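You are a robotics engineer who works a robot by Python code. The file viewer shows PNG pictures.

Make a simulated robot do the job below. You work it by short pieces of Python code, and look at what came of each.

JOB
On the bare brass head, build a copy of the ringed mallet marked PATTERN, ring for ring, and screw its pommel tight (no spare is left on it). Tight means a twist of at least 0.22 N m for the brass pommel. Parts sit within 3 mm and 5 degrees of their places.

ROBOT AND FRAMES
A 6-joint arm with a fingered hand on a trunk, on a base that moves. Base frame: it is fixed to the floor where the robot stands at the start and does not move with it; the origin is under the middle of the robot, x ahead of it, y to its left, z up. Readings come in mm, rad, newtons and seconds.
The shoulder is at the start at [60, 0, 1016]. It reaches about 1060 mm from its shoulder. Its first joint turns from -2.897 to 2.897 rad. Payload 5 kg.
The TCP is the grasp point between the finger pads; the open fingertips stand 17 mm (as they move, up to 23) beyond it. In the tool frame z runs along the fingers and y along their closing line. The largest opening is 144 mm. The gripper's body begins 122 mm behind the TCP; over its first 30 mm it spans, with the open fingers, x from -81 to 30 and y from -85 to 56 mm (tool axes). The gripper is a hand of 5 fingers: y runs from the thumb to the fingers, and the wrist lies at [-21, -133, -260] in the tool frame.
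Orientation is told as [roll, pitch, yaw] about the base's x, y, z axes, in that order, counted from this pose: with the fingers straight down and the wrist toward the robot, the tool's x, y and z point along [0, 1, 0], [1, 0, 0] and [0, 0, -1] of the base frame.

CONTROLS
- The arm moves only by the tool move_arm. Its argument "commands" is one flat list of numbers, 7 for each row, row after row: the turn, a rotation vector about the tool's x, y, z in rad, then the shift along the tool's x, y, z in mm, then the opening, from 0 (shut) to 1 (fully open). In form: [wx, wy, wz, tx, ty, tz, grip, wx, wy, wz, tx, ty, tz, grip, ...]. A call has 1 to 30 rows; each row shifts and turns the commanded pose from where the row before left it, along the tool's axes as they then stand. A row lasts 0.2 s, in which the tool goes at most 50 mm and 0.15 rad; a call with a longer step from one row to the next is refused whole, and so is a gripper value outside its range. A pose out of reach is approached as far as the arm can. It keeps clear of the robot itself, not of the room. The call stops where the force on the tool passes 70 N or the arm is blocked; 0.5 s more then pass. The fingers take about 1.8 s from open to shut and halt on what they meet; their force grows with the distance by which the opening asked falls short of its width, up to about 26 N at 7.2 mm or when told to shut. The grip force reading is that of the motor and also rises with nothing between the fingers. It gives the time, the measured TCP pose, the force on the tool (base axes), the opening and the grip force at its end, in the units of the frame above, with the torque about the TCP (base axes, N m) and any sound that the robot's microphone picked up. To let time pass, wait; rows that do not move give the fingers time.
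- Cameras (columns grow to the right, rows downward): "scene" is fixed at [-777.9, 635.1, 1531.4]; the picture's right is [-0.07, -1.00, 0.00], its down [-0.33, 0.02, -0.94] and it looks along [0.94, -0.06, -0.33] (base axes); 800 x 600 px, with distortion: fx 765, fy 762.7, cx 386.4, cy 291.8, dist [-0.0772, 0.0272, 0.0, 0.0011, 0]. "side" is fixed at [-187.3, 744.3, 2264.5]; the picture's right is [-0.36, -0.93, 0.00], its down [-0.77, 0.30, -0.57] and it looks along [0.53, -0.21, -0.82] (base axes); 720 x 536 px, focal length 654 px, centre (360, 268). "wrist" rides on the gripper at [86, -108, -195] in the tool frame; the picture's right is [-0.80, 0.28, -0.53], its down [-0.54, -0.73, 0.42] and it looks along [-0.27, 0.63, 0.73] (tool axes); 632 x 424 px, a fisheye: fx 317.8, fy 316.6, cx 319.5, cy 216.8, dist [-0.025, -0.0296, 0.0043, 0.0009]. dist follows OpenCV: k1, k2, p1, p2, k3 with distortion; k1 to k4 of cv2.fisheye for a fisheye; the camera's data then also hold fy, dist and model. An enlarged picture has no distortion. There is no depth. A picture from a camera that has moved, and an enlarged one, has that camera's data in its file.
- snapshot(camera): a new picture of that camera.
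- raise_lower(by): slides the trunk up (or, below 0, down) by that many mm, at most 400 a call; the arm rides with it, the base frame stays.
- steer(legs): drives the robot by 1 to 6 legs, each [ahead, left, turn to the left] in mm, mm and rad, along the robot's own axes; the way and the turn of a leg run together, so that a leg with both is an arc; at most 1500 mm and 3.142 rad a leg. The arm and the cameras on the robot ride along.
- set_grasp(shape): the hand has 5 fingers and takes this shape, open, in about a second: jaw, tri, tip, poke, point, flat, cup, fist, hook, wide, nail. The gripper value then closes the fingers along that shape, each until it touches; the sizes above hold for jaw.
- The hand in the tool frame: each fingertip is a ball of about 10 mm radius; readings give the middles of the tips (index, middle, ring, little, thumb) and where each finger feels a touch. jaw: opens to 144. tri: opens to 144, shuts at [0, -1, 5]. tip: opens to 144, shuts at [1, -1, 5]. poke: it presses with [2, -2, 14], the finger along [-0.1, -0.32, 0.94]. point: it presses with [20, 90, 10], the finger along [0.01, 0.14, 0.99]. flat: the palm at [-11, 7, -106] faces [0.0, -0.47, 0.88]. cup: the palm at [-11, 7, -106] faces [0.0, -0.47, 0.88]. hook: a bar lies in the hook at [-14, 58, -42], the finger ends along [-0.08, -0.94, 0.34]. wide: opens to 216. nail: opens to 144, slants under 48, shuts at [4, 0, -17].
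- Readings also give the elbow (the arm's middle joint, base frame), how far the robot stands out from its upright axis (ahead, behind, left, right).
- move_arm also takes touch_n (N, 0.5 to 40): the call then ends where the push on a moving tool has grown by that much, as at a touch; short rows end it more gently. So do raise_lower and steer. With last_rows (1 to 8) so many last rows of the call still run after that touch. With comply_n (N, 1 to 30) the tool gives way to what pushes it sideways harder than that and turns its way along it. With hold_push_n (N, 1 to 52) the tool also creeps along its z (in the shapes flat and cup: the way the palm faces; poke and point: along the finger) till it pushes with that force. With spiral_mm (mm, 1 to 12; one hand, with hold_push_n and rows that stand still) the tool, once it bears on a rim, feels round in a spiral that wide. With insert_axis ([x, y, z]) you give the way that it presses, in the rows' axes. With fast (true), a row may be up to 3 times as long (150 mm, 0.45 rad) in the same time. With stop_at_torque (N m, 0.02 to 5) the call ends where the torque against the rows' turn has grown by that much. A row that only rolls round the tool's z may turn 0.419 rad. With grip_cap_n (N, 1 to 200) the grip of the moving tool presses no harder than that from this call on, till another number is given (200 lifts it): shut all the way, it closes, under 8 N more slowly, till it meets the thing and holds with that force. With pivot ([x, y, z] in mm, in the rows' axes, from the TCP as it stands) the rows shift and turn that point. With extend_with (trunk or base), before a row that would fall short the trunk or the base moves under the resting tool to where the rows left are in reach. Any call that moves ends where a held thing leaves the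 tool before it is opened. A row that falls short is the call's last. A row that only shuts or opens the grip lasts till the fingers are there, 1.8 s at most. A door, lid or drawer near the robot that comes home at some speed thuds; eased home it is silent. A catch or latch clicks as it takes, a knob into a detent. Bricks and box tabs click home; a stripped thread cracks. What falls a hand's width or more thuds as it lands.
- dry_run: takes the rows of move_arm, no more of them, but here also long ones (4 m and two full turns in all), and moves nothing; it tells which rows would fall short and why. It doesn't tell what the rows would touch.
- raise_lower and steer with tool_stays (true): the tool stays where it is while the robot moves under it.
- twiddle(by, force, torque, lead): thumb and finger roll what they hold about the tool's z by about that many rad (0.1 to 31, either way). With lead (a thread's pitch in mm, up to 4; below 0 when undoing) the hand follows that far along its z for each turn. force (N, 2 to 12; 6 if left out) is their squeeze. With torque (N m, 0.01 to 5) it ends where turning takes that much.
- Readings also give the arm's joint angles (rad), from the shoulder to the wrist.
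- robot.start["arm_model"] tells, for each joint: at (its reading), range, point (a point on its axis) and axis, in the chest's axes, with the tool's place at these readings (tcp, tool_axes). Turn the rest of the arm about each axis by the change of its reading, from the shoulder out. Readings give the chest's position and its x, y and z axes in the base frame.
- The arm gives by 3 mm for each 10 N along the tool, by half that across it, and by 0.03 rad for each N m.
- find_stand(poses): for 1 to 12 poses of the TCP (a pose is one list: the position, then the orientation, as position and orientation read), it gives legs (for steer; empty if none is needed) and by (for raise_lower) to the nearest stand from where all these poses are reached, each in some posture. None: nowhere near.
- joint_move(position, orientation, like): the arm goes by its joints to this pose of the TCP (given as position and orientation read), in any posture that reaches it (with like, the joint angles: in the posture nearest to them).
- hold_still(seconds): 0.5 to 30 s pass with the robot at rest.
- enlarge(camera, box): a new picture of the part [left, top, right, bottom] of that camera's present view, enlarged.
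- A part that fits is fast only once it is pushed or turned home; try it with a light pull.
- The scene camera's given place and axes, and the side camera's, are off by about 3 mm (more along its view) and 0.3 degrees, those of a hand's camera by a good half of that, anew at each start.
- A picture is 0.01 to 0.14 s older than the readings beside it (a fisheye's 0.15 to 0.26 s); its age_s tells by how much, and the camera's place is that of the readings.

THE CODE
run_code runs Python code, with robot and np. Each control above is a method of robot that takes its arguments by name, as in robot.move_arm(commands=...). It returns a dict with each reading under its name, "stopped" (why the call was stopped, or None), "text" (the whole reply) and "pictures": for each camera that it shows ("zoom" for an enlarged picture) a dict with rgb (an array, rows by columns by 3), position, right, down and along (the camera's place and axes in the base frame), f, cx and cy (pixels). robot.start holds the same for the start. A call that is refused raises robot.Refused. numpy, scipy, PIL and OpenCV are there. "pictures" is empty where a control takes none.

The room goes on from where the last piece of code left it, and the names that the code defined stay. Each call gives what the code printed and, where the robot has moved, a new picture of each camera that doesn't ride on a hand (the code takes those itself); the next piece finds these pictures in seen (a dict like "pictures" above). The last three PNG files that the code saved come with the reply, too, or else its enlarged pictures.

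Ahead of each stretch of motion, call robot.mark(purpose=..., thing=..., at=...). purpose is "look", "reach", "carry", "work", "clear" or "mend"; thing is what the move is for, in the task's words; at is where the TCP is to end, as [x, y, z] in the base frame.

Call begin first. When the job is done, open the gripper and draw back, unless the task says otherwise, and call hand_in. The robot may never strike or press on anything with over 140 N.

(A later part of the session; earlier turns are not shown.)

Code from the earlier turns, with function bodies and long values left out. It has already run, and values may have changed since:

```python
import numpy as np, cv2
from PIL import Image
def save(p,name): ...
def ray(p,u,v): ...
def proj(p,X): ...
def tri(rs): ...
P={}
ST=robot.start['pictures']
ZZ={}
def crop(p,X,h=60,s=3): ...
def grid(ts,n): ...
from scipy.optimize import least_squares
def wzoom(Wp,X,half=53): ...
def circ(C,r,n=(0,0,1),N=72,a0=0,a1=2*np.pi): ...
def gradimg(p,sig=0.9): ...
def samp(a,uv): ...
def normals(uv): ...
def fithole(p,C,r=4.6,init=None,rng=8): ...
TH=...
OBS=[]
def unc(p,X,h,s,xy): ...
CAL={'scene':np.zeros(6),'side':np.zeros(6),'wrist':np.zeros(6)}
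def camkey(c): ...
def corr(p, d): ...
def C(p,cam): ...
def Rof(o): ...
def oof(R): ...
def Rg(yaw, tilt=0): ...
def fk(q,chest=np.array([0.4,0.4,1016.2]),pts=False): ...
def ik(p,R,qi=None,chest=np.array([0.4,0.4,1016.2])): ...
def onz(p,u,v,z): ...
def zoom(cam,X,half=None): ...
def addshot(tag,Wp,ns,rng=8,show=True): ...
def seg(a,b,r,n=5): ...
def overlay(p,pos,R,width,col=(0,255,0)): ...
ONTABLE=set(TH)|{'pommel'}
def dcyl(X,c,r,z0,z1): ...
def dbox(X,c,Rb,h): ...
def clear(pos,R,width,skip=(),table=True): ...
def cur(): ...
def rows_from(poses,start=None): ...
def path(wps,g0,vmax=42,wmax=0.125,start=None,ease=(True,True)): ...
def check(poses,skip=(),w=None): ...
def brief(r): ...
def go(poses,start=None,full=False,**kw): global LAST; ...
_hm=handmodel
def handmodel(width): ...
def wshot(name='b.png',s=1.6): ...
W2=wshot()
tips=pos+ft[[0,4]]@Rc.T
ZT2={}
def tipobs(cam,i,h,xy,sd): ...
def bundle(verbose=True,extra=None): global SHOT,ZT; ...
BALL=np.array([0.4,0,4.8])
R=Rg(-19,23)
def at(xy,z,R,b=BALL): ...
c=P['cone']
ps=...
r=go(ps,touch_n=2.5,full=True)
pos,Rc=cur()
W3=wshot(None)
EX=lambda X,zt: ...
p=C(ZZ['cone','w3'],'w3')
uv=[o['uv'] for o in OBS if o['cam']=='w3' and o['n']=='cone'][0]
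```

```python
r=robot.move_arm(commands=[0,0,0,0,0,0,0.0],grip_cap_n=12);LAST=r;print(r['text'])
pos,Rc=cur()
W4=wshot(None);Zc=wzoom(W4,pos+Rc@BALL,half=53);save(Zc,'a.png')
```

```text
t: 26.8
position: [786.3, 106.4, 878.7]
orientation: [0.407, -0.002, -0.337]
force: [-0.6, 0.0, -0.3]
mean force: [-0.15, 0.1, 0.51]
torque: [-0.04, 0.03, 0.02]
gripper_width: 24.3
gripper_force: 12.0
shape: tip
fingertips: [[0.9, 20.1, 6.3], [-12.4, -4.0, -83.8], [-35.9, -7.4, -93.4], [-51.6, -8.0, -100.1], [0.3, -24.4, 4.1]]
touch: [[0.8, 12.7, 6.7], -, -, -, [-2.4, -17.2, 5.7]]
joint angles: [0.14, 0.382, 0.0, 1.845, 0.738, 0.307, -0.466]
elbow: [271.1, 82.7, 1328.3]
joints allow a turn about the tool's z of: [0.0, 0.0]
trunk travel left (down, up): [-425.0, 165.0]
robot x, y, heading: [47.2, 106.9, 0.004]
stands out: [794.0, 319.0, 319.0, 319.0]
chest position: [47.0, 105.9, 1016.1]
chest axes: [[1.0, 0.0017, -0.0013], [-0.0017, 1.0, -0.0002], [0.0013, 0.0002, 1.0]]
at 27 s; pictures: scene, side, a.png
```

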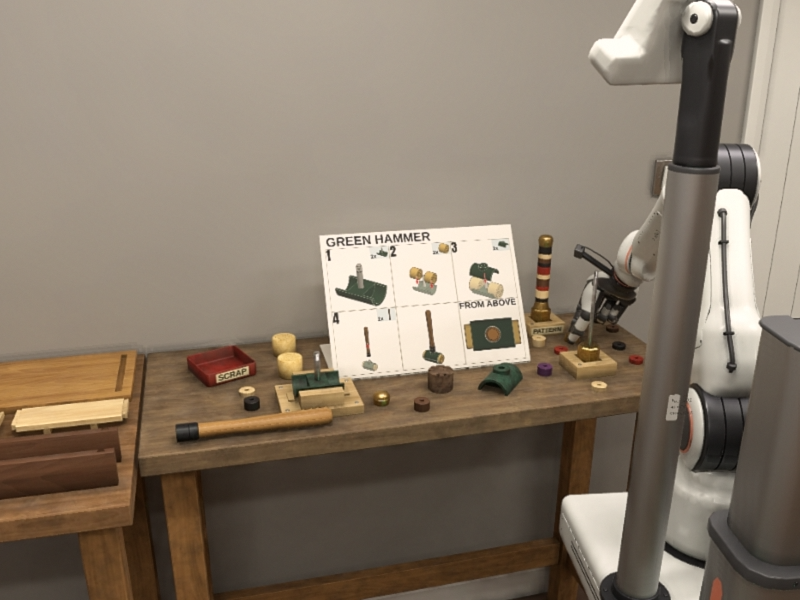

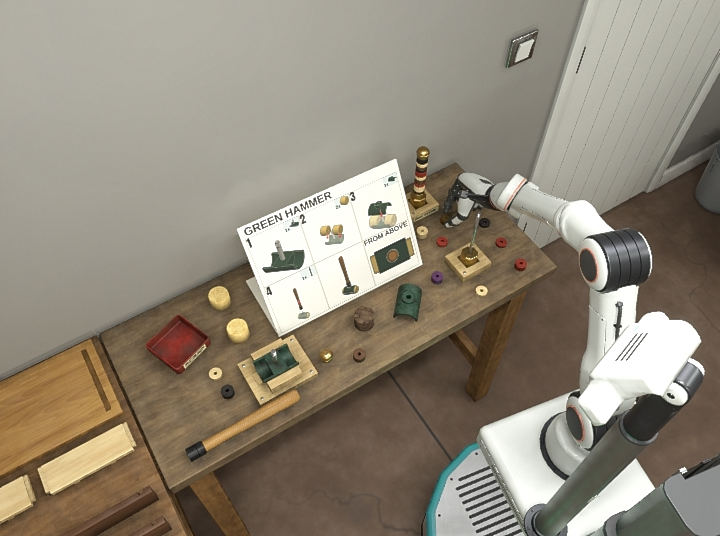

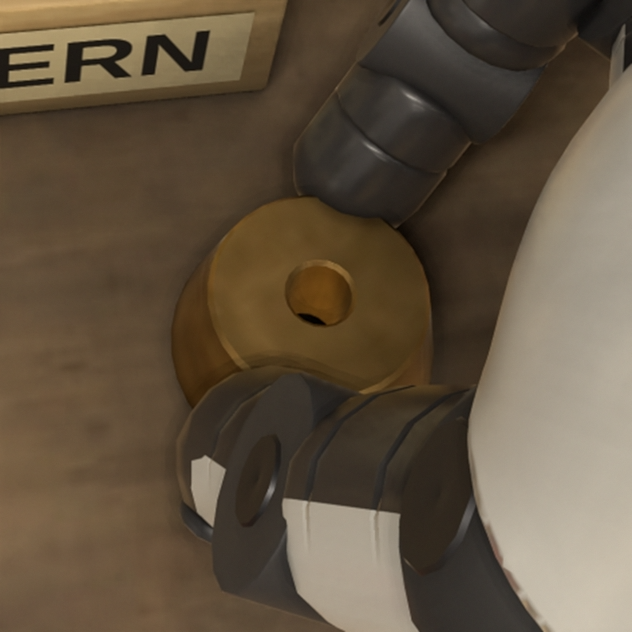

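```python
def topfit(p,X,R_=15.0,rh=4.3,rng=14,show=None,N=96):
    """centre of a ring's top face from the hole's rim (any edge polarity)"""
    uv=proj(p,circ(X,rh,N=N));c0=proj(p,X)[0];nn=normals(uv);gx,gy=gradimg(p,1.0)
    def score(offs,s):
        q=(c0+(uv-c0)*s)[None]+offs[:,None]
        g=np.linalg.norm(samp(gx,q)*nn[None,:,0,None]+samp(gy,q)*nn[None,:,1,None],axis=-1)
        return np.sqrt(g).mean(1)
    g=np.array([[a,b] for a in np.arange(-rng,rng+.1,1) for b in np.arange(-rng,rng+.1,1)])
    best=max([(sc.max(),tuple(g[sc.argmax()]),s) for s in (0.96,1,1.04) for sc in [score(g,s)]])
    g=np.array([[a,b] for a in np.arange(-1.5,1.6,.25) for b in np.arange(-1.5,1.6,.25)])+best[1]
    best=max([(sc.max(),tuple(g[sc.argmax()]),s) for s in np.arange(0.92,1.1,.02) for sc in [score(g,s)]])
    return c0+best[1],best[2]*rh,best[0]
pc=C(Zc,'w');X=np.array([*P['cone'][:2],ZT+16])
uv,rr,sc=topfit(pc,X,rng=20);Xh=onz(pc,*uv,ZT+16);print(uv,rr,sc,Xh,pc['f'])
for u in [(208,290),(431,300),(172,342)]: print(np.linalg.norm(onz(pc,*u,ZT+16)-Xh))
TOP=(Xh-pos)@Rc;AXT=Rc.T@[0,0,1.];print('top in tool',TOP,AXT)
ONTABLE.discard('cone')
Rr=Rg(15,23.3);ROD=P['rodtop'].copy()
tgt=ROD+[0,0,8+16]-Rr@TOP
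ps=path([(pos+[0,-1,14],Rc,0),(pos+[-12,-14,110],Rg(-14,23.3),0),(np.array([715,98,tgt[2]+4]),Rg(3,23.3),0),(tgt,Rr,0)],0,vmax=36)
check(ps)
robot.mark(purpose='carry',thing='brass cone (collar) onto the rod of the bare head',at=[float(x) for x in ROD+[0,0,-142]])
r=go(ps)
pos,Rc=cur();print(r.get('touch'))
def look3(X,tag,name='a.png',h=(70,70,240),gamma=0.8):
    Wp=wshot(None);out={};ts=[]
    for cam,hh in zip(['scene','side','w'],h):
        p=zoom(cam,X) if cam!='w' else wzoom(C(Wp,'w'),X)
        ZZ[tag,cam]=p;pc=C(p,cam);out[cam]=pc
        u,v=proj(pc,X)[0];sc=520/(2*hh)
        M=np.array([[sc,0,-sc*(u-hh)],[0,sc,-sc*(v-hh)]]);im=cv2.warpAffine(np.asarray(p['rgb']).astype(np.uint8),M,(520,520),flags=cv2.INTER_CUBIC)
        out[cam+'M']=M;out[cam+'im']=(255*(im/255.)**gamma).astype(np.uint8)
    return out
def draw(L,curves,name='a.png'):
    ts=[]
    for cam in ['scene','side','w']:
        im=L[cam+'im'].copy()
        for pts_,col in curves:
            for q in proj(L[cam],pts_): cv2.circle(im,tuple(np.round((L[cam+'M']@[*q,1])*16).astype(int)),16,col,-1,cv2.LINE_AA,4)
        ts.append(im)
    Image.fromarray(np.hstack(ts)).save(name)
L=look3(ROD+[0,0,12],'h1')
T=pos+Rc@TOP;ax=Rc@AXT
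draw(L,[(circ(T,4.3,ax,16),(0,255,0)),(circ(T,15,ax,36),(0,255,0)),(circ(T-16*ax,19,ax,36),(0,255,255)),(circ(ROD,3,N=12),(255,0,255))])
```

```text
[319.92496286 294.73634529] 4.214 0.44659765910849547 [786.52935223 109.27100836 875.91386654] 1799.8
14.839063417053534
15.029239901397048
20.720677804082673
top in tool [ 1.45549944 -0.73843939  3.65978958] [ 0.39585538  0.002      -0.91831069]
12 rows; clear [(13.9, 'pblock'), (16.3, 'rod'), (28.6, 'redthinB'), (34.5, 'blackB'), (37.6, 'table')] max dq 0.16 ikerr 0.0 min|q6| 0.33 q [ 0.31  0.01  0.    1.75  0.37  1.28 -1.04]
{'t': 29.7, 'stopped': None, 'position': [631.9, 119.1, 1103.4], 'orientation': [0.401, -0.003, 0.262], 'force': [-0.6, 0.6, -0.3], 'torque': [0.01, 0.0, -0.02], 'gripper_width': 24.3, 'gripper_force': 12.5}
  index [0.9, 20.1, 6.3] thumb [0.3, -24.4, 4.1] {'touch': [[1.3, 13.8, 6.9], None, None, None, [-2.6, -16.7, 5.4]]}
  off target [-1.7 -1.5  0.5] [-0.27 -0.25  0.01]
[[1.3, 13.8, 6.9], None, None, None, [-2.6, -16.7, 5.4]]
at 30 s; pictures: scene, side, a.png
```

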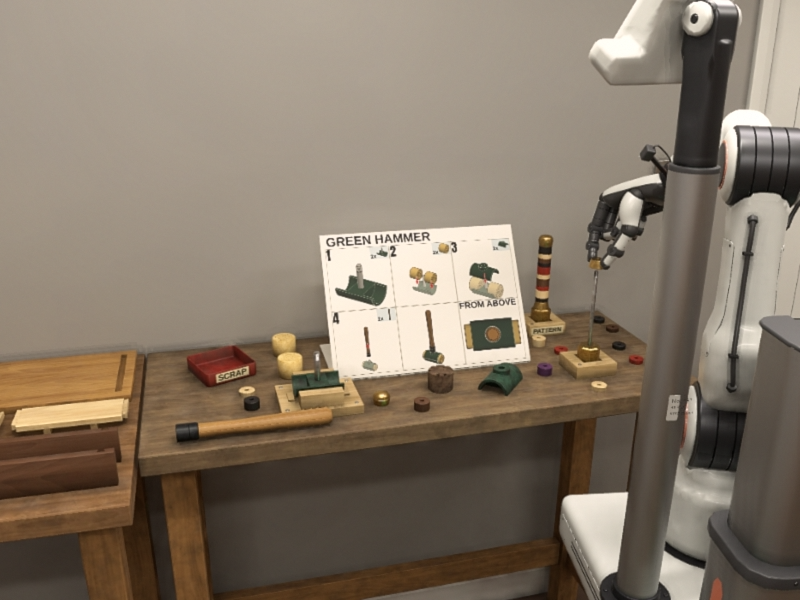

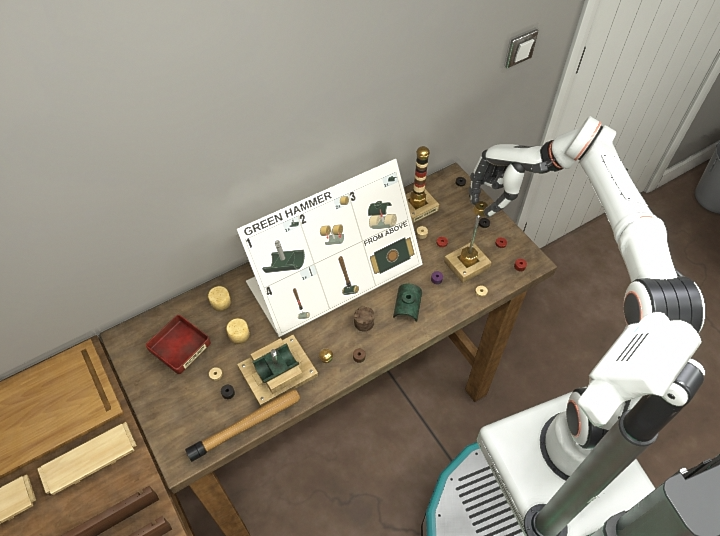

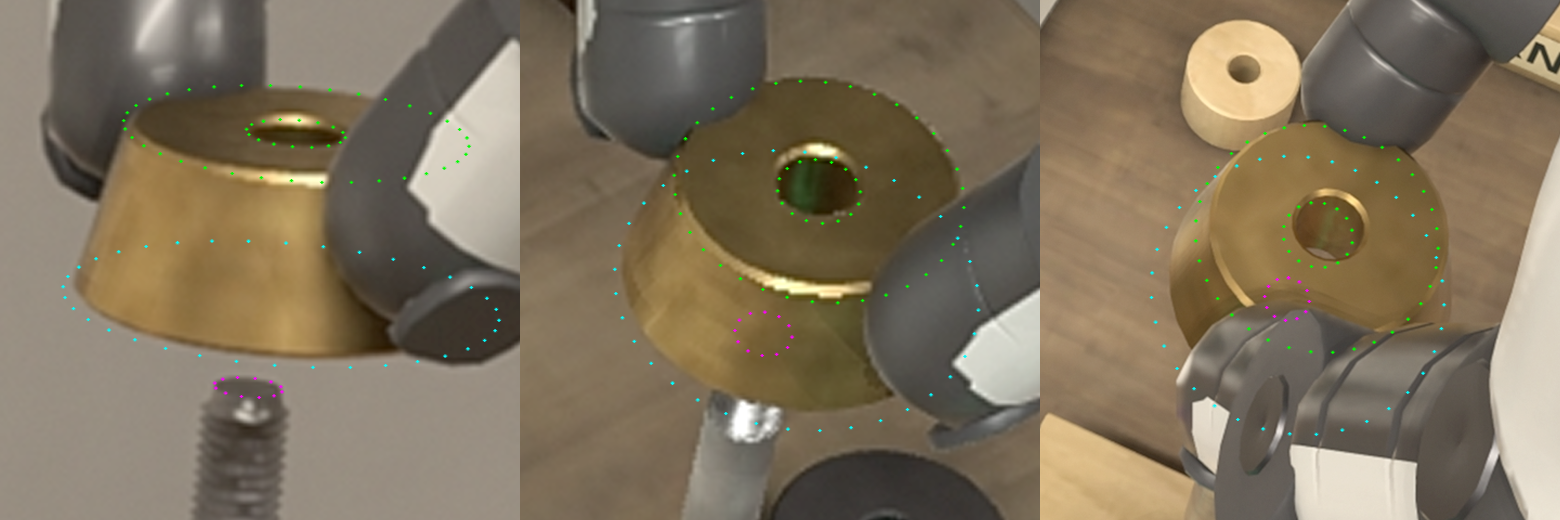

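```python
def basis(n):
    n=n/np.linalg.norm(n);e1=np.cross([0,1,0],n);e1/=np.linalg.norm(e1);return e1,np.cross(n,e1),n
def modelpts(camp,T,n,Rt_,Rb_,H,hole=True):
    """outline points and 3D tangents of a (tapered) ring whose top centre is T"""
    e1,e2,n=basis(n);v=camp-T;a0=np.arctan2(v@e2,v@e1);out=[]
    def arc(Cc,r,a,w):
        for t in a: out.append((Cc+r*(np.cos(t)*e1+np.sin(t)*e2),-np.sin(t)*e1+np.cos(t)*e2,w))
    arc(T-0.45*n,Rt_-0.1,a0+np.pi+np.linspace(-1.3,1.3,34),1)
    arc(T-(H-0.45)*n,Rb_-0.1,a0+np.linspace(-1.35,1.35,34),1)
    el=np.arctan2(v@n,np.hypot(v@e1,v@e2));k=np.clip((Rb_-Rt_)/H*np.tan(el),-.9,.9)
    for sg in (-1,1):
        t=a0+sg*np.arccos(-k);d=np.cos(t)*e1+np.sin(t)*e2
        A=T+Rt_*d;B=T-H*n+Rb_*d
        for s in np.linspace(.15,.85,8): out.append((A+(B-A)*s,(B-A)/np.linalg.norm(B-A),1))
    if hole: arc(T-0.35*n,4.4,np.linspace(0,2*np.pi,24,endpoint=False),0.6)
    return np.array([o[0] for o in out]),np.array([o[1] for o in out]),np.array([o[2] for o in out])
def occluders():
    pos,Rc=cur();f=np.array(LAST['fingertips']);S=[]
    S+=seg(f[4],f[4]+[0,-14,-26],13.5,4)+seg(f[4]+[0,-14,-26],[2,-45,-70],16,4)+[[*(f[4]+[0,-4,10]),9]]+[[5,-48,-100,26]]
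    S+=seg(f[0],f[0]+[0,10,-25],10.5,3)
    S=np.array(S);return pos+S[:,:3]@Rc.T,S[:,3]
def visible(camp,X,occ):
    if occ is None: return np.ones(len(X),bool)
    ok=np.ones(len(X),bool)
    for c,r in zip(*occ):
        d=X-camp;Ln=np.linalg.norm(d,axis=1);d=d/Ln[:,None];t=np.minimum(d@(c-camp),Ln)
        ok&=np.linalg.norm(camp+d*t[:,None]-c,axis=1)>r
    return ok
def fitring(L,T,n,Rt_,Rb_,H,cams=('scene','side','w'),occ=None,free=False,wsd=0.6,sched=(2.2,1.5,1.0,0.6,0.45,0.45),hole=True):
    G={c:gradimg(L[c],1.0) for c in cams}
    x=np.r_[T,n[0]/n[2],n[1]/n[2],Rt_,Rb_,H,0,0,0];x00=x.copy()
    def un(x,c): return x[:3]+(x[8:11] if c=='w' else 0),np.array([x[3],x[4],1.]),x[5],x[6],x[7]
    for rng in sched:
        meas={}
        for c in cams:
            p=L[c];X,Tn,w=modelpts(p['position'],*un(x,c),hole=hole);ok=visible(p['position'],X,occ)
            uv=proj(p,X);t=proj(p,X+Tn*.1)-uv;t/=np.linalg.norm(t,axis=1)[:,None];nn=np.stack([t[:,1],-t[:,0]],1)
            ppm=p['f']/((T-p['position'])@p['along']);ss=np.linspace(-rng,rng,41)*ppm
            q=uv[:,None]+ss[None,:,None]*nn[:,None]
            g=np.linalg.norm(samp(G[c][0],q)*nn[:,None,0,None]+samp(G[c][1],q)*nn[:,None,1,None],axis=-1)
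            gw=g*np.exp(-.5*(ss/ppm/rng/1.2)**2);i=gw.argmax(1);gm=g[np.arange(len(i)),i]
            ok&=(i>0)&(i<40)&(gm>0.025)
            meas[c]=(q[np.arange(len(i)),i],nn,ok,w,ppm)
        def res(x):
            r=[]
            for c in cams:
                X,_,_=modelpts(L[c]['position'],*un(x,c),hole=hole);m,nn,ok,w,ppm=meas[c]
                r.append((np.sum((proj(L[c],X)-m)*nn,1)/ppm/0.15*w)[ok])
            r.append((x[5:8]-x00[5:8])/(1.0 if free else .02));r.append(x[8:11]/wsd*3);r.append((x[3:5]-x00[3:5])/.1)
            return np.concatenate(r)
        s=least_squares(res,x,loss='cauchy',f_scale=max(1,rng*1.5),x_scale='jac');x=s.x
    nv=np.array([x[3],x[4],1.]);nv/=np.linalg.norm(nv)
    print('top',x[:3].round(2),'lean deg',np.degrees(x[3:5]).round(2),'dims',x[5:8].round(2),'wrist off',x[8:].round(2),'n',[int(meas[c][2].sum()) for c in cams],'med',np.median(np.abs(s.fun)).round(2))
    ts=[]
    for c in cams:
        im=L[c+'im'].copy();X,_,_=modelpts(L[c]['position'],*un(x,c),hole=hole)
        for q,o in zip(proj(L[c],X),meas[c][2]): cv2.circle(im,tuple(np.round((L[c+'M']@[*q,1])*16).astype(int)),20,(0,255,0) if o else (255,0,0),-1,cv2.LINE_AA,4)
        for q in proj(L[c],circ(ROD,3,N=12)): cv2.circle(im,tuple(np.round((L[c+'M']@[*q,1])*16).astype(int)),16,(255,0,255),-1,cv2.LINE_AA,4)
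        ts.append(im)
    Image.fromarray(np.hstack(ts)).save('a.png')
    return x[:3],nv,x[5:8]
# sizes from the parts at rest
def restL(n,cams):
    L={}
    for c,k in cams.items():
        p=C(ZZ[n,k],k);L[c]=p;u,v=proj(p,P[n])[0];hh=70 if c!='w' else 200;sc=520/(2*hh)
        M=np.array([[sc,0,-sc*(u-hh)],[0,sc,-sc*(v-hh)]]);L[c+'M']=M;L[c+'im']=cv2.warpAffine(np.asarray(p['rgb']).astype(np.uint8),M,(520,520))
    return L
up=np.array([0,0,1.])
for n,d in [('cone',(15,18,16)),('creamthick',(15,15,18)),('redthinA',(15,15,10)),('blackB',(15,15,10)),('redthick',(15,15,18))]:
    print(n,P[n].round(2));fitring(restL(n,{'scene':'scene','side':'side','w':'w1'}),P[n],up,*d,free=True)
T1,n1,d1=fitring(L,T,ax,15,18,16,occ=occluders(),free=True)
print('bottom - rod',(T1-16*n1-ROD).round(2))
```

```text
cone [786.35 108.57 875.84]
top [786.69 108.29 875.96] lean deg [-1.62 -0.15] dims [14.83 18.39 15.96] wrist off [0.91 0.32 0.04] n [108, 108, 108] med 0.45
creamthick [768.06 191.35 877.95]
top [767.95 191.33 878.55] lean deg [-0.11 -0.01] dims [14.9  14.75 17.94] wrist off [1.19 0.1  0.13] n [107, 108, 107] med 0.42
redthinA [661.7    6.7  869.92]
top [661.87   6.58 870.14] lean deg [-1.12  0.19] dims [14.91 14.82  9.81] wrist off [0.02 0.08 1.86] n [108, 108, 108] med 0.33
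blackB [738.02  16.7  869.96]
top [738.32  16.61 870.1 ] lean deg [-0.68  0.29] dims [14.95 14.73  9.81] wrist off [0.9  0.08 0.08] n [108, 107, 108] med 0.43
redthick [576.61  -3.19 877.88]
top [576.73  -3.23 878.1 ] lean deg [-0.95  0.67] dims [14.86 14.94 17.82] wrist off [0.77 0.27 0.07] n [108, 108, 108] med 0.42
top [ 631.93  120.92 1100.18] lean deg [-0.73 -0.57] dims [14.87 18.02 16.2 ] wrist off [-0.73 -0.21  2.52] n [52, 74, 67] med 0.47
bottom - rod [-0.08 -2.01  8.03]
at 30 s; pictures: a.png
```

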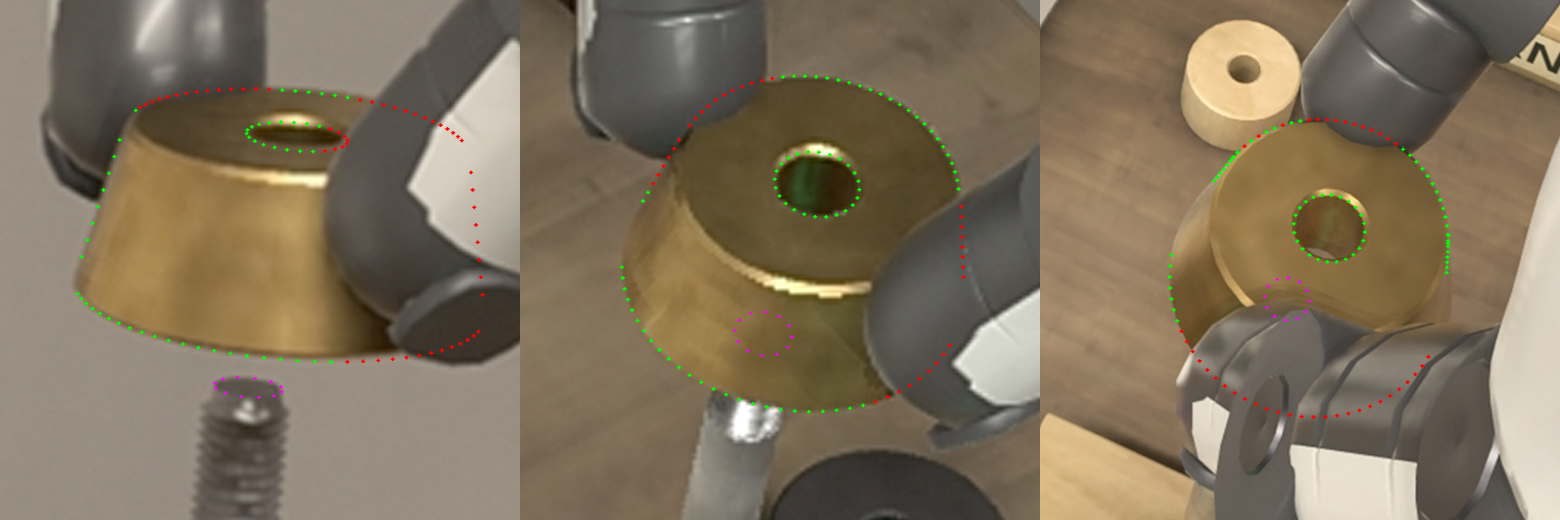

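```python
off=ROD-(T1-16*n1);print(off)
p1=pos+[off[0],off[1],0]
ps=[(p1+[0,0,-z],Rc,0) for z in (2.5,5,7.5,10,13,17,22,27,32)]
r=go(ps,touch_n=4)
pos,Rc=cur()
L=look3(ROD+[0,0,-10],'h2');T2,n2,_=fitring(L,T1+pos-(p1-[off[0],off[1],0]),n1,14.9,18,16,occ=occluders())
print('top - rod',(T2-ROD).round(2))
```

```text
[ 0.07965289  2.01201863 -8.02821721]
{'t': 31.9, 'stopped': None, 'position': [631.7, 121.1, 1072.6], 'orientation': [0.405, -0.002, 0.262], 'force': [1.3, -0.1, -2.0], 'torque': [-0.04, 0.0, 0.03], 'gripper_width': 22.5, 'gripper_force': 12.0}
  index [0.9, 20.1, 6.3] thumb [1.3, -25.0, 3.6] {'touch': [[0.9, 12.5, 6.8], None, None, None, [-0.2, -16.5, 5.9]]}
  off target [-0.3 -0.   1.2] [0.21 0.11 0.  ]
top [ 632.27  123.09 1067.92] lean deg [ 0.24 -0.16] dims [14.64 18.52 16.  ] wrist off [-0.11  0.03 -0.03] n [44, 73, 59] med 0.53
top - rod [ 0.06  0.   -8.23]
at 32 s; pictures: scene, side, a.png
```

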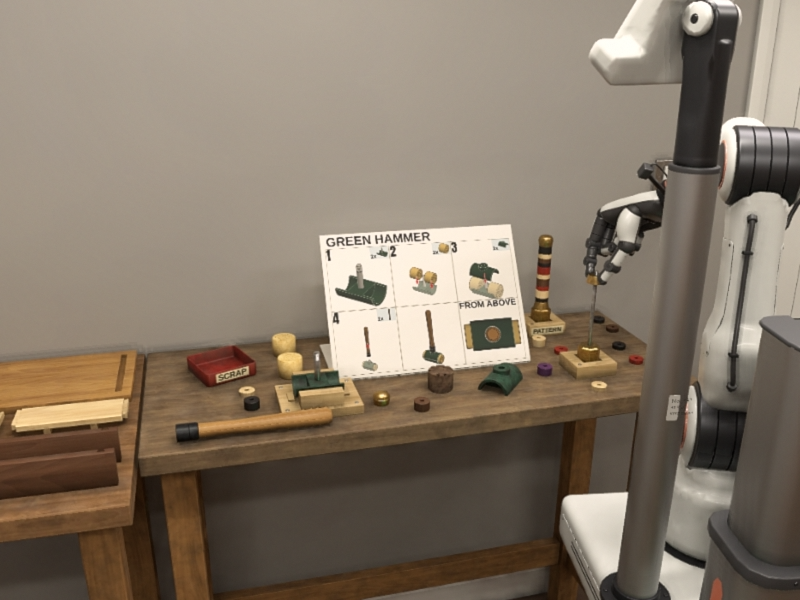

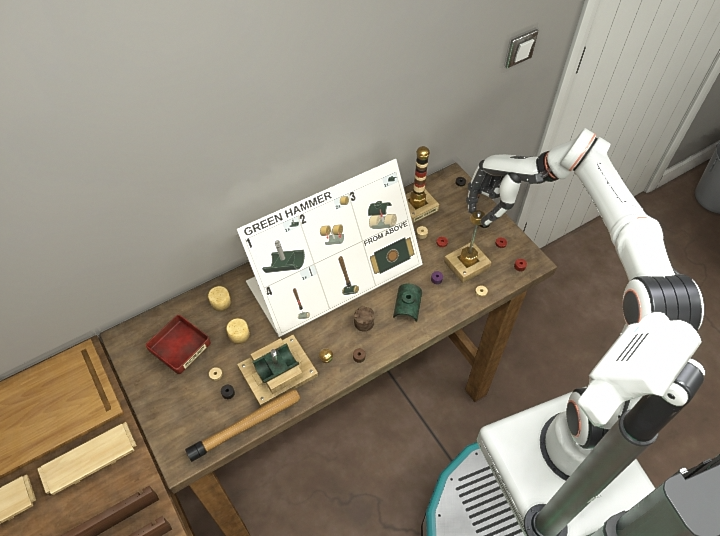

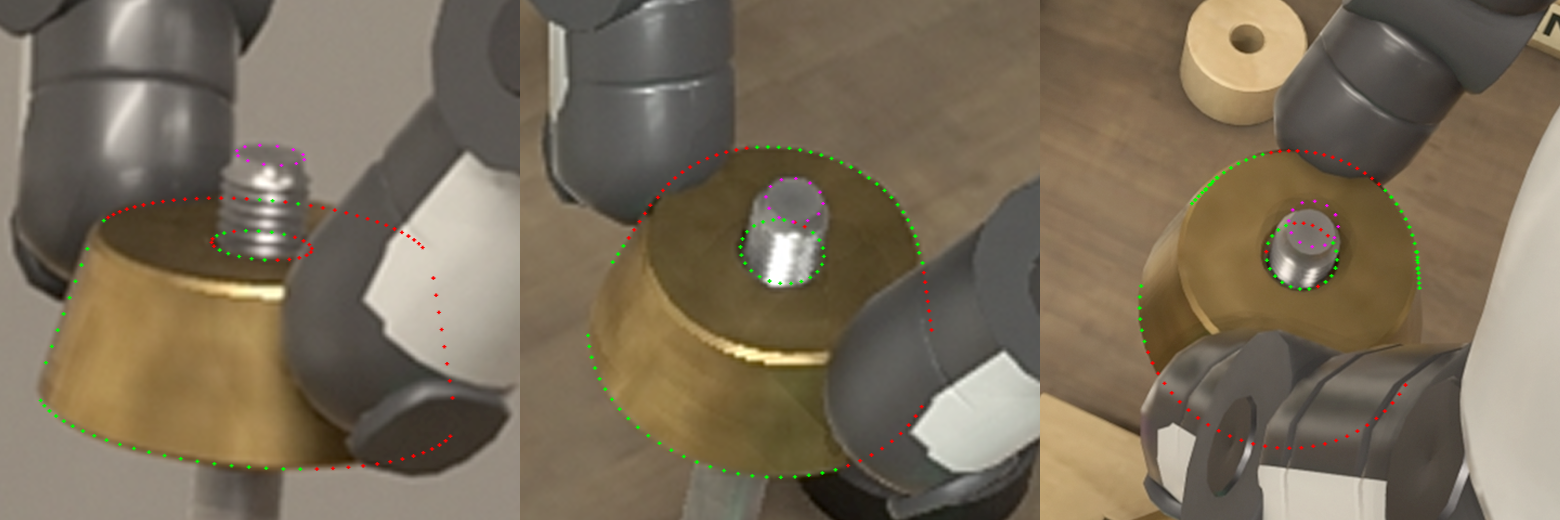

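```python
HEAD=P['rodbase'][2];dz=T2[2]-(HEAD+16);print(dz)
zs=list(np.linspace(0,dz-9,9)[1:])+[dz-6,dz-3.5,dz-1.5,dz,dz+1.5,dz+3]
ps=[(pos+[0,0,-z],Rc,0) for z in zs]
check(ps[:-2],w=25)
r=go(ps,touch_n=4)
pos,Rc=cur()
X=np.array([*ROD[:2],HEAD+16]);L=look3(X,'h3');T3,n3,_=fitring(L,X,up,14.9,18,16,occ=occluders())
save(zoom('scene',X+[0,0,70],half=70),'b.png');wshot('c.png');
```

```text
135.40055619451493
12 rows; clear [(7.0, 'rod'), (8.9, 'head'), (37.4, 'block'), (71.2, 'creamthinA'), (74.9, 'redthinB')] max dq 0.04 ikerr 0.0 min|q6| 0.95 q [ 0.31  0.13  0.    2.02  0.7   0.95 -1.31]
{'t': 38.9, 'stopped': "stopped in row 14: the force on the tool changed by as much as was asked; the commanded pose now lies on the row's line, as far along as the tool got", 'position': [633.6, 122.5, 935.5], 'orientation': [0.405, -0.002, 0.262], 'force': [-0.2, -0.7, -0.1], 'torque': [0.02, -0.01, -0.02], 'gripper_width': 22.1, 'gripper_force': 11.9}
  index [0.9, 20.1, 6.3] thumb [0.6, -23.3, 4.3] {'touch': [[1.4, 13.2, 8.0], None, None, None, [-1.0, -15.7, 5.8]]}
  off target [1.9 1.4 1.3] [0. 0. 0.]
top [633.07 123.83 931.76] lean deg [-0.81  0.9 ] dims [14.9  18.46 16.  ] wrist off [-0.09  0.44  2.15] n [49, 68, 58] med 0.47
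at 39 s; pictures: scene, side, a.png, b.png, c.png
```

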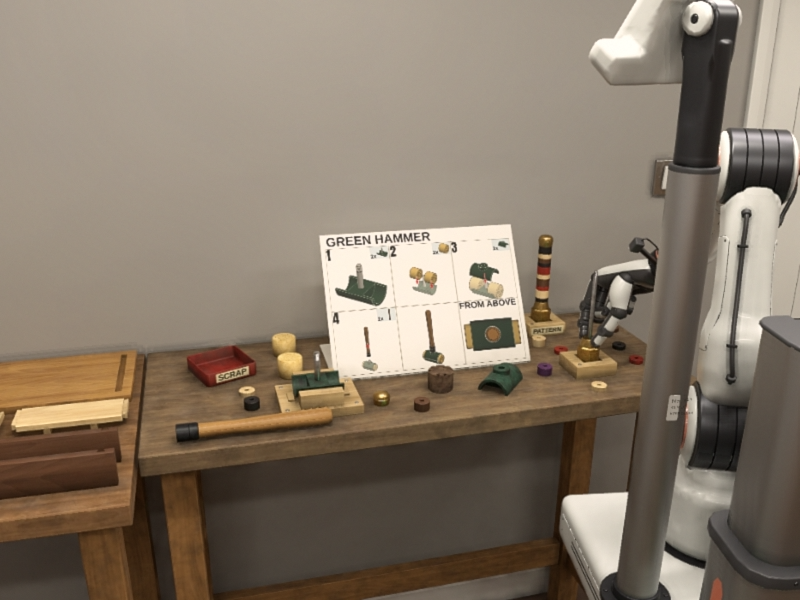

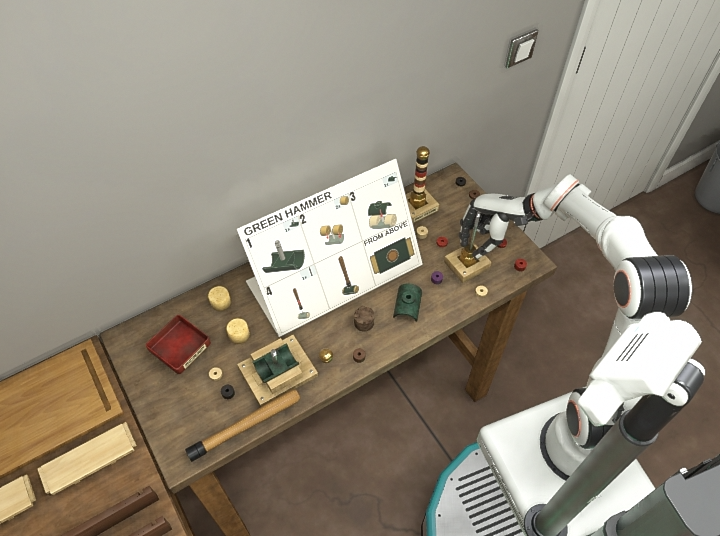

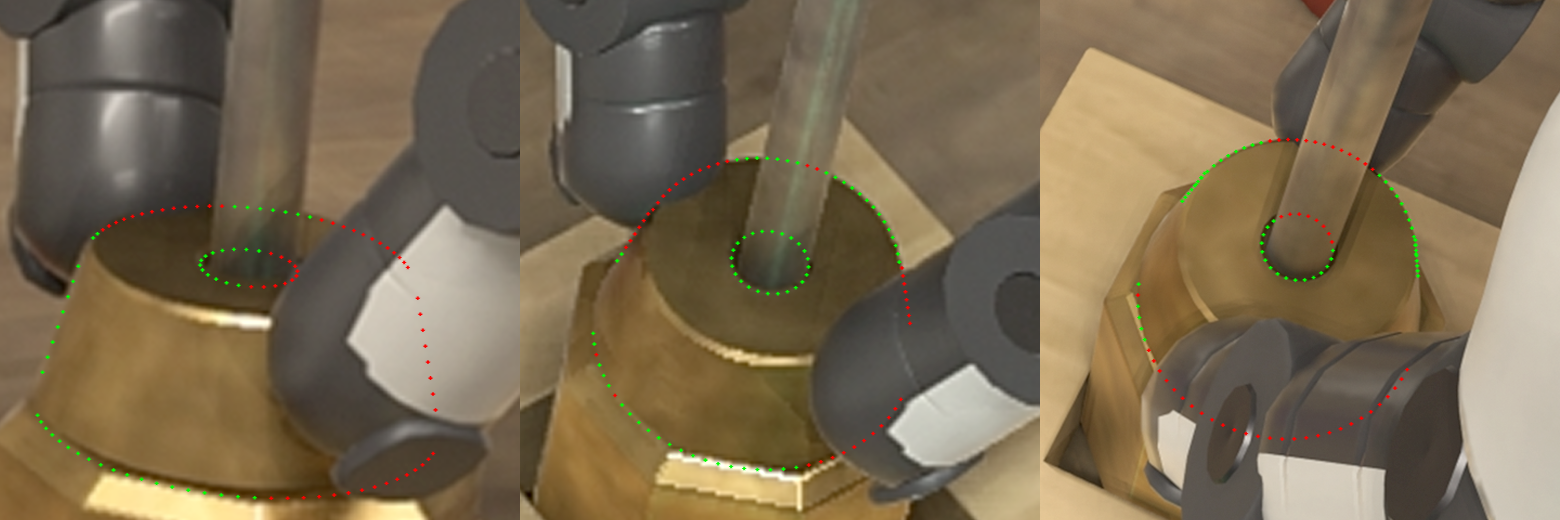

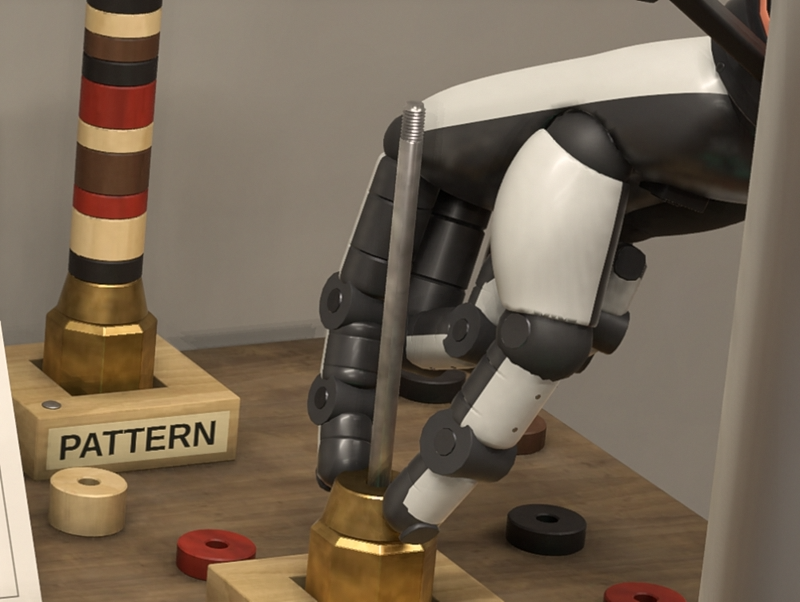

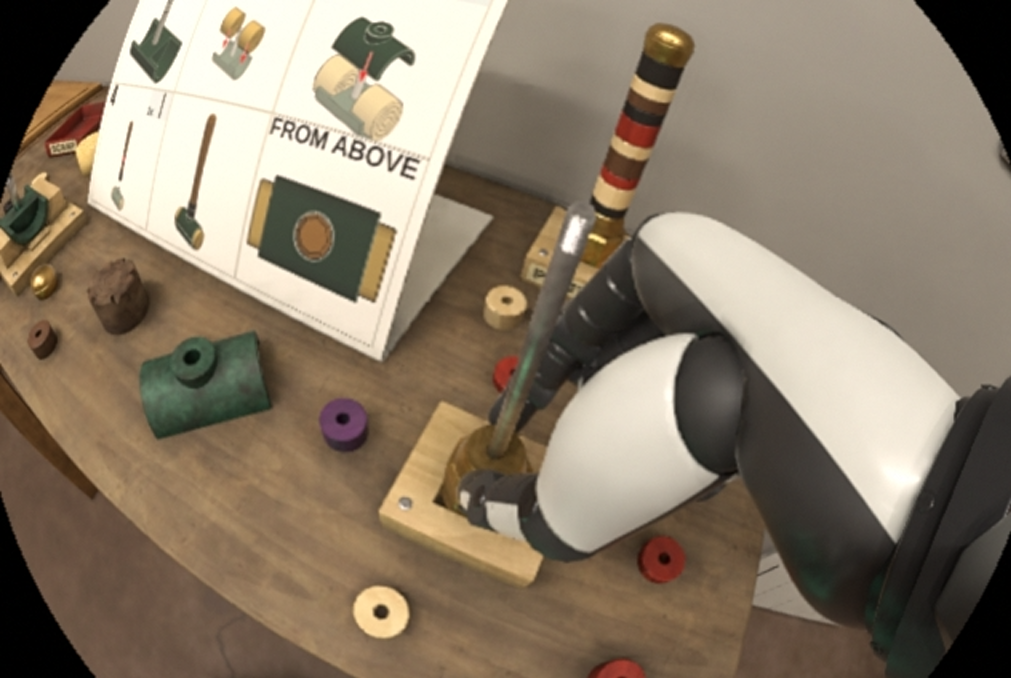

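```python
STACK=16.
_hm0=_hm
def handmodel(width):
    h=width/2+10;S=[]
    S+=seg([0,h,5],[3,h*0.6+25,-45],10.3,6)+seg([3,h*0.6+25,-45],[9,42,-97],12.5,5)
    S+=seg([0,-h,4],[0,-h*0.75-20,-25],11.5,4)+seg([0,-h*0.75-20,-25],[2,-h*0.4-34,-65],13.5,4)+seg([5,-h*0.2-40,-92],[6,-50,-125],24,4)
    for x,z in [(-14,-52),(-37,-58),(-58,-64)]:
        S+=seg([x,42,-97],[x,42,z],12,4)+seg([x,42,z],[x,8,z+5],12,4)+seg([x,8,z+5],[x,-8,z-16],10,2)
    for t in np.linspace(0,1,5):
        S+=seg([5,34-86*t,-112-54*t],[-60+10*t,34-86*t,-112-54*t],22+6*t,4)
    S+=seg([-21,-72,-180],[-21,-133,-260],42,5)+[[-21,-133,-262,68]]
    S+=[[90,-115,-203,20]]+seg([90,-115,-203],[10,-100,-200],11,5)
    return np.array(S)
BALL=np.array([0.5,-1.2,5.2])
def descend(n,R,g,zc,from_h=None):
    """last stretch of a grasp: down beside the part till the nails touch"""
    c=P[n];p,_=cur();h0=(p+R@BALL)[2]-ZT
    hs=[h for h in (zc+14,zc+9,zc+5,zc+2.5,zc+0.5,zc-1,zc-2.5,zc-4) if h<h0-2]
    return go([(at(c,ZT+h,R),R,g) for h in hs],touch_n=2.5)
pos,Rc=cur();n='blackB';R=Rg(15,19);g=0.27
robot.mark(purpose='clear',thing='brass cone (collar) on the head',at=[float(x) for x in pos+[12,-45,10]])
ps0=[(pos,Rc,0.31)]
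ps=path([(pos+[12,-45,8],Rc,0.31),(np.array([700,30,930.]),Rg(15,21),g),(at(P[n],ZT+33,R),R,g)],0.31,vmax=34)
check(ps,skip=['stack','head',n])
r=go(ps0)
robot.mark(purpose='reach',thing='thin black ring (1st ring)',at=[float(x) for x in at(P[n],ZT+13,R)])
r=go(ps)
r=descend(n,R,g,13.5)
pos,Rc=cur();print('ball',pos+Rc@BALL-[*P[n][:2],ZT])
L=look3(P[n],'g1');draw(L,[(circ(P[n],15,N=24),(0,255,0))])
```

```text
8 rows; clear [(16.3, 'rod'), (28.1, 'redthinA'), (35.7, 'block'), (56.6, 'brownthin'), (60.4, 'table')] max dq 0.08 ikerr 0.0 min|q6| 0.97 q [ 0.4   0.5   0.    1.6   0.59  1.01 -1.34]
{'t': 40.6, 'stopped': None, 'position': [633.6, 122.7, 935.4], 'orientation': [0.405, -0.002, 0.262], 'force': [-0.3, 0.3, 0.7], 'torque': [0.01, 0.01, 0.0], 'gripper_width': 43.2, 'gripper_force': 0.1}
  index [0.1, 33.6, 5.6] thumb [0.6, -34.3, 4.0] {}
  off target [ 0.   0.2 -0.1] [0. 0. 0.]
{'t': 42.7, 'stopped': None, 'position': [738.6, 14.0, 896.4], 'orientation': [0.335, 0.004, 0.262], 'force': [-0.3, -0.4, -0.4], 'torque': [0.02, 0.02, -0.01], 'gripper_width': 38.2, 'gripper_force': 0.0}
  index [1.1, 29.9, 5.4] thumb [-0.7, -30.7, 4.0] {}
  off target [ 0.1 -0.8 -0.9] [0.13 0.27 0.01]
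{'t': 44.7, 'stopped': "stopped in row 7: the force on the tool changed by as much as was asked; the commanded pose now lies on the row's line, as far along as the tool got", 'position': [737.8, 16.1, 878.4], 'orientation': [0.331, -0.005, 0.263], 'force': [0.3, 0.1, 0.2], 'torque': [-0.02, 0.0, -0.02], 'gripper_width': 38.2, 'gripper_force': 0.1}
  index [1.1, 29.9, 5.4] thumb [-0.7, -30.7, 4.0] {'touch': [None, None, None, None, [-8.1, -32.5, 17.1]]}
  off target [-0.7  1.3  4.6] [ 0.04 -0.29  0.07]
ball [-1.91410198  1.18359913 13.72495468]
at 45 s; pictures: scene, side, a.png
```

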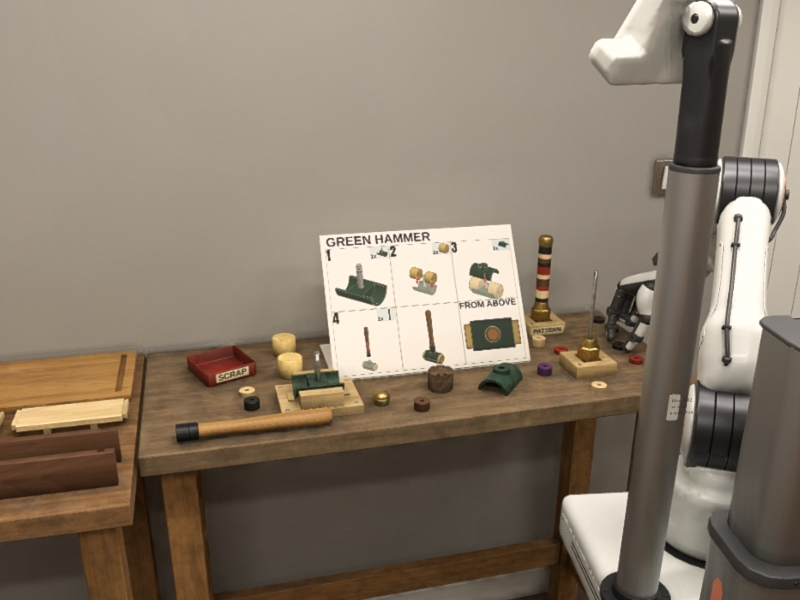

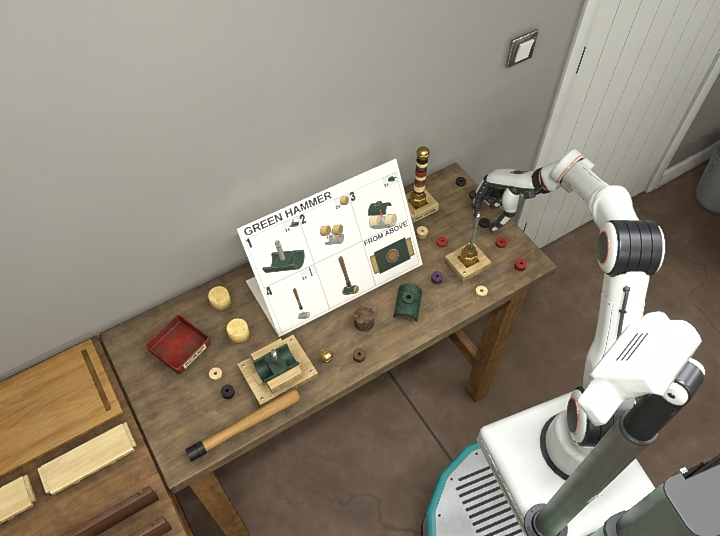

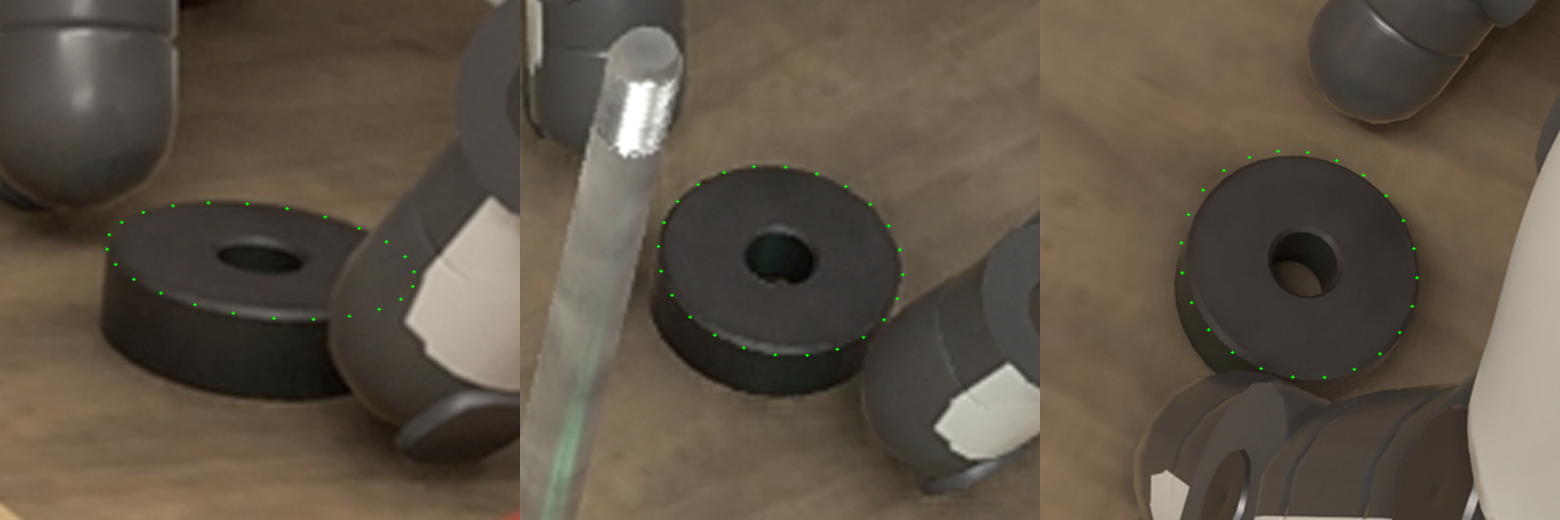

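```python
p1=pos+[0.8,-1.6,-0.7]
r=go([(p1,Rc,g),(p1,Rc,0.0)],grip_cap_n=8)
pos,Rc=cur();print([ (pos+Rc@np.array(t)-[*P[n][:2],ZT]).round(1) for t in r['touch'] if t])
L=look3(P[n],'g2');T,nv,_=fitring(L,P[n],up,14.9,14.85,9.9,occ=occluders())
```

```text
{'t': 46.3, 'stopped': None, 'position': [738.6, 12.8, 878.4], 'orientation': [0.331, -0.005, 0.263], 'force': [-0.6, -0.6, 2.2], 'torque': [-0.01, 0.02, 0.02], 'gripper_width': 18.9, 'gripper_force': 5.0}
  index [1.4, 18.4, 5.0] thumb [1.1, -24.7, 3.8] {'touch': [[0.2, 11.0, 9.1], None, None, None, [-0.9, -17.4, 8.8]]}
  off target [ 0.  -1.7  0.7] [0. 0. 0.]
[array([10.4,  2. , 10. ]), array([-16.7,  -6.5,   9.8])]
top [737.35  16.39 870.18] lean deg [-0.63 -0.6 ] dims [14.9  14.66  9.9 ] wrist off [-2.03  0.5   3.07] n [55, 74, 63] med 0.31
at 46 s; pictures: scene, side, a.png
```

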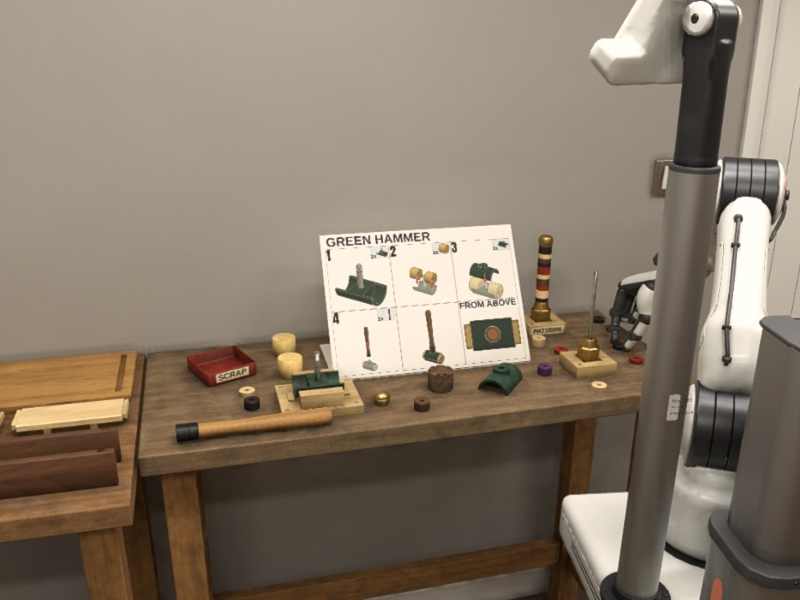

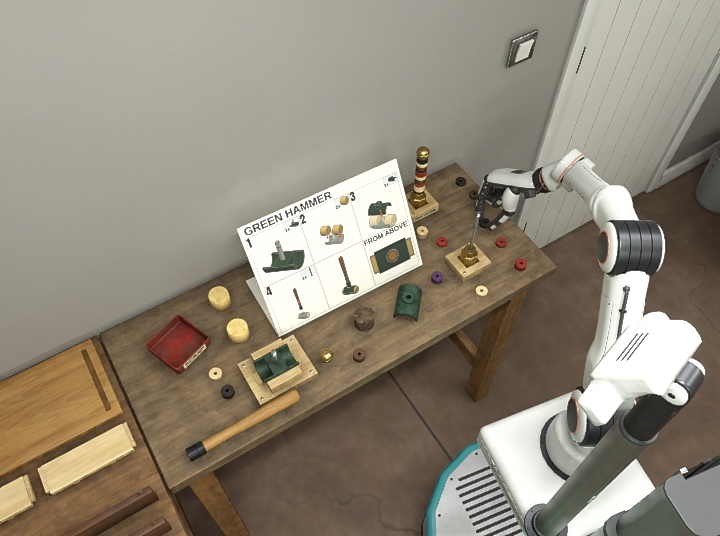

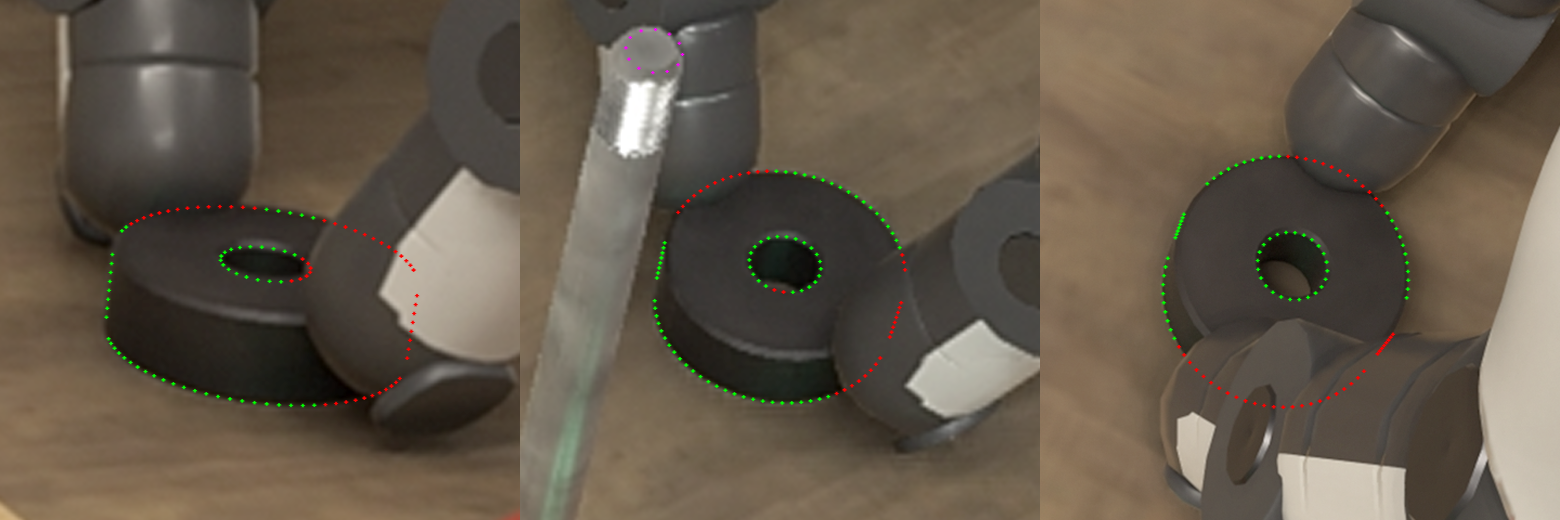

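```python
robot.mark(purpose='carry',thing='thin black ring (1st ring) onto the rod',at=[float(x) for x in ROD+[0,0,-128]])
TOP=(T-pos)@Rc
r=go([(pos+[0,0,4],Rc,0),(pos+[0,0,9],Rc,0)])
pos,Rc=cur()
L=look3(pos+Rc@TOP,'g3');T,nv,_=fitring(L,pos+Rc@TOP,up,14.9,14.85,9.9,occ=occluders());print(TOP,(T-pos)@Rc)
```

```text
{'t': 47.5, 'stopped': 'stopped in row 2: the held thing left the tool; the commanded pose is now the measured one', 'position': [738.5, 13.7, 886.2], 'orientation': [0.331, -0.005, 0.263], 'force': [-0.6, 0.3, -1.0], 'torque': [0.02, 0.01, 0.0], 'gripper_width': 5.2, 'gripper_force': 0.1}
  index [2.2, 10.4, 6.2] thumb [0.1, -15.3, 3.5] {}
  off target [-0.1  0.9 -1.2] [0. 0. 0.]
top [737.43  16.47 878.87] lean deg [ 0.15 -0.09] dims [14.9  14.85  9.9 ] wrist off [-3.36 -0.02 -0.04] n [23, 29, 28] med 0.36
[ 0.91134679 -0.31595114  9.00734815] [ 0.40747837 -0.35104404  7.89170634]
at 47 s; pictures: scene, side, a.png
```

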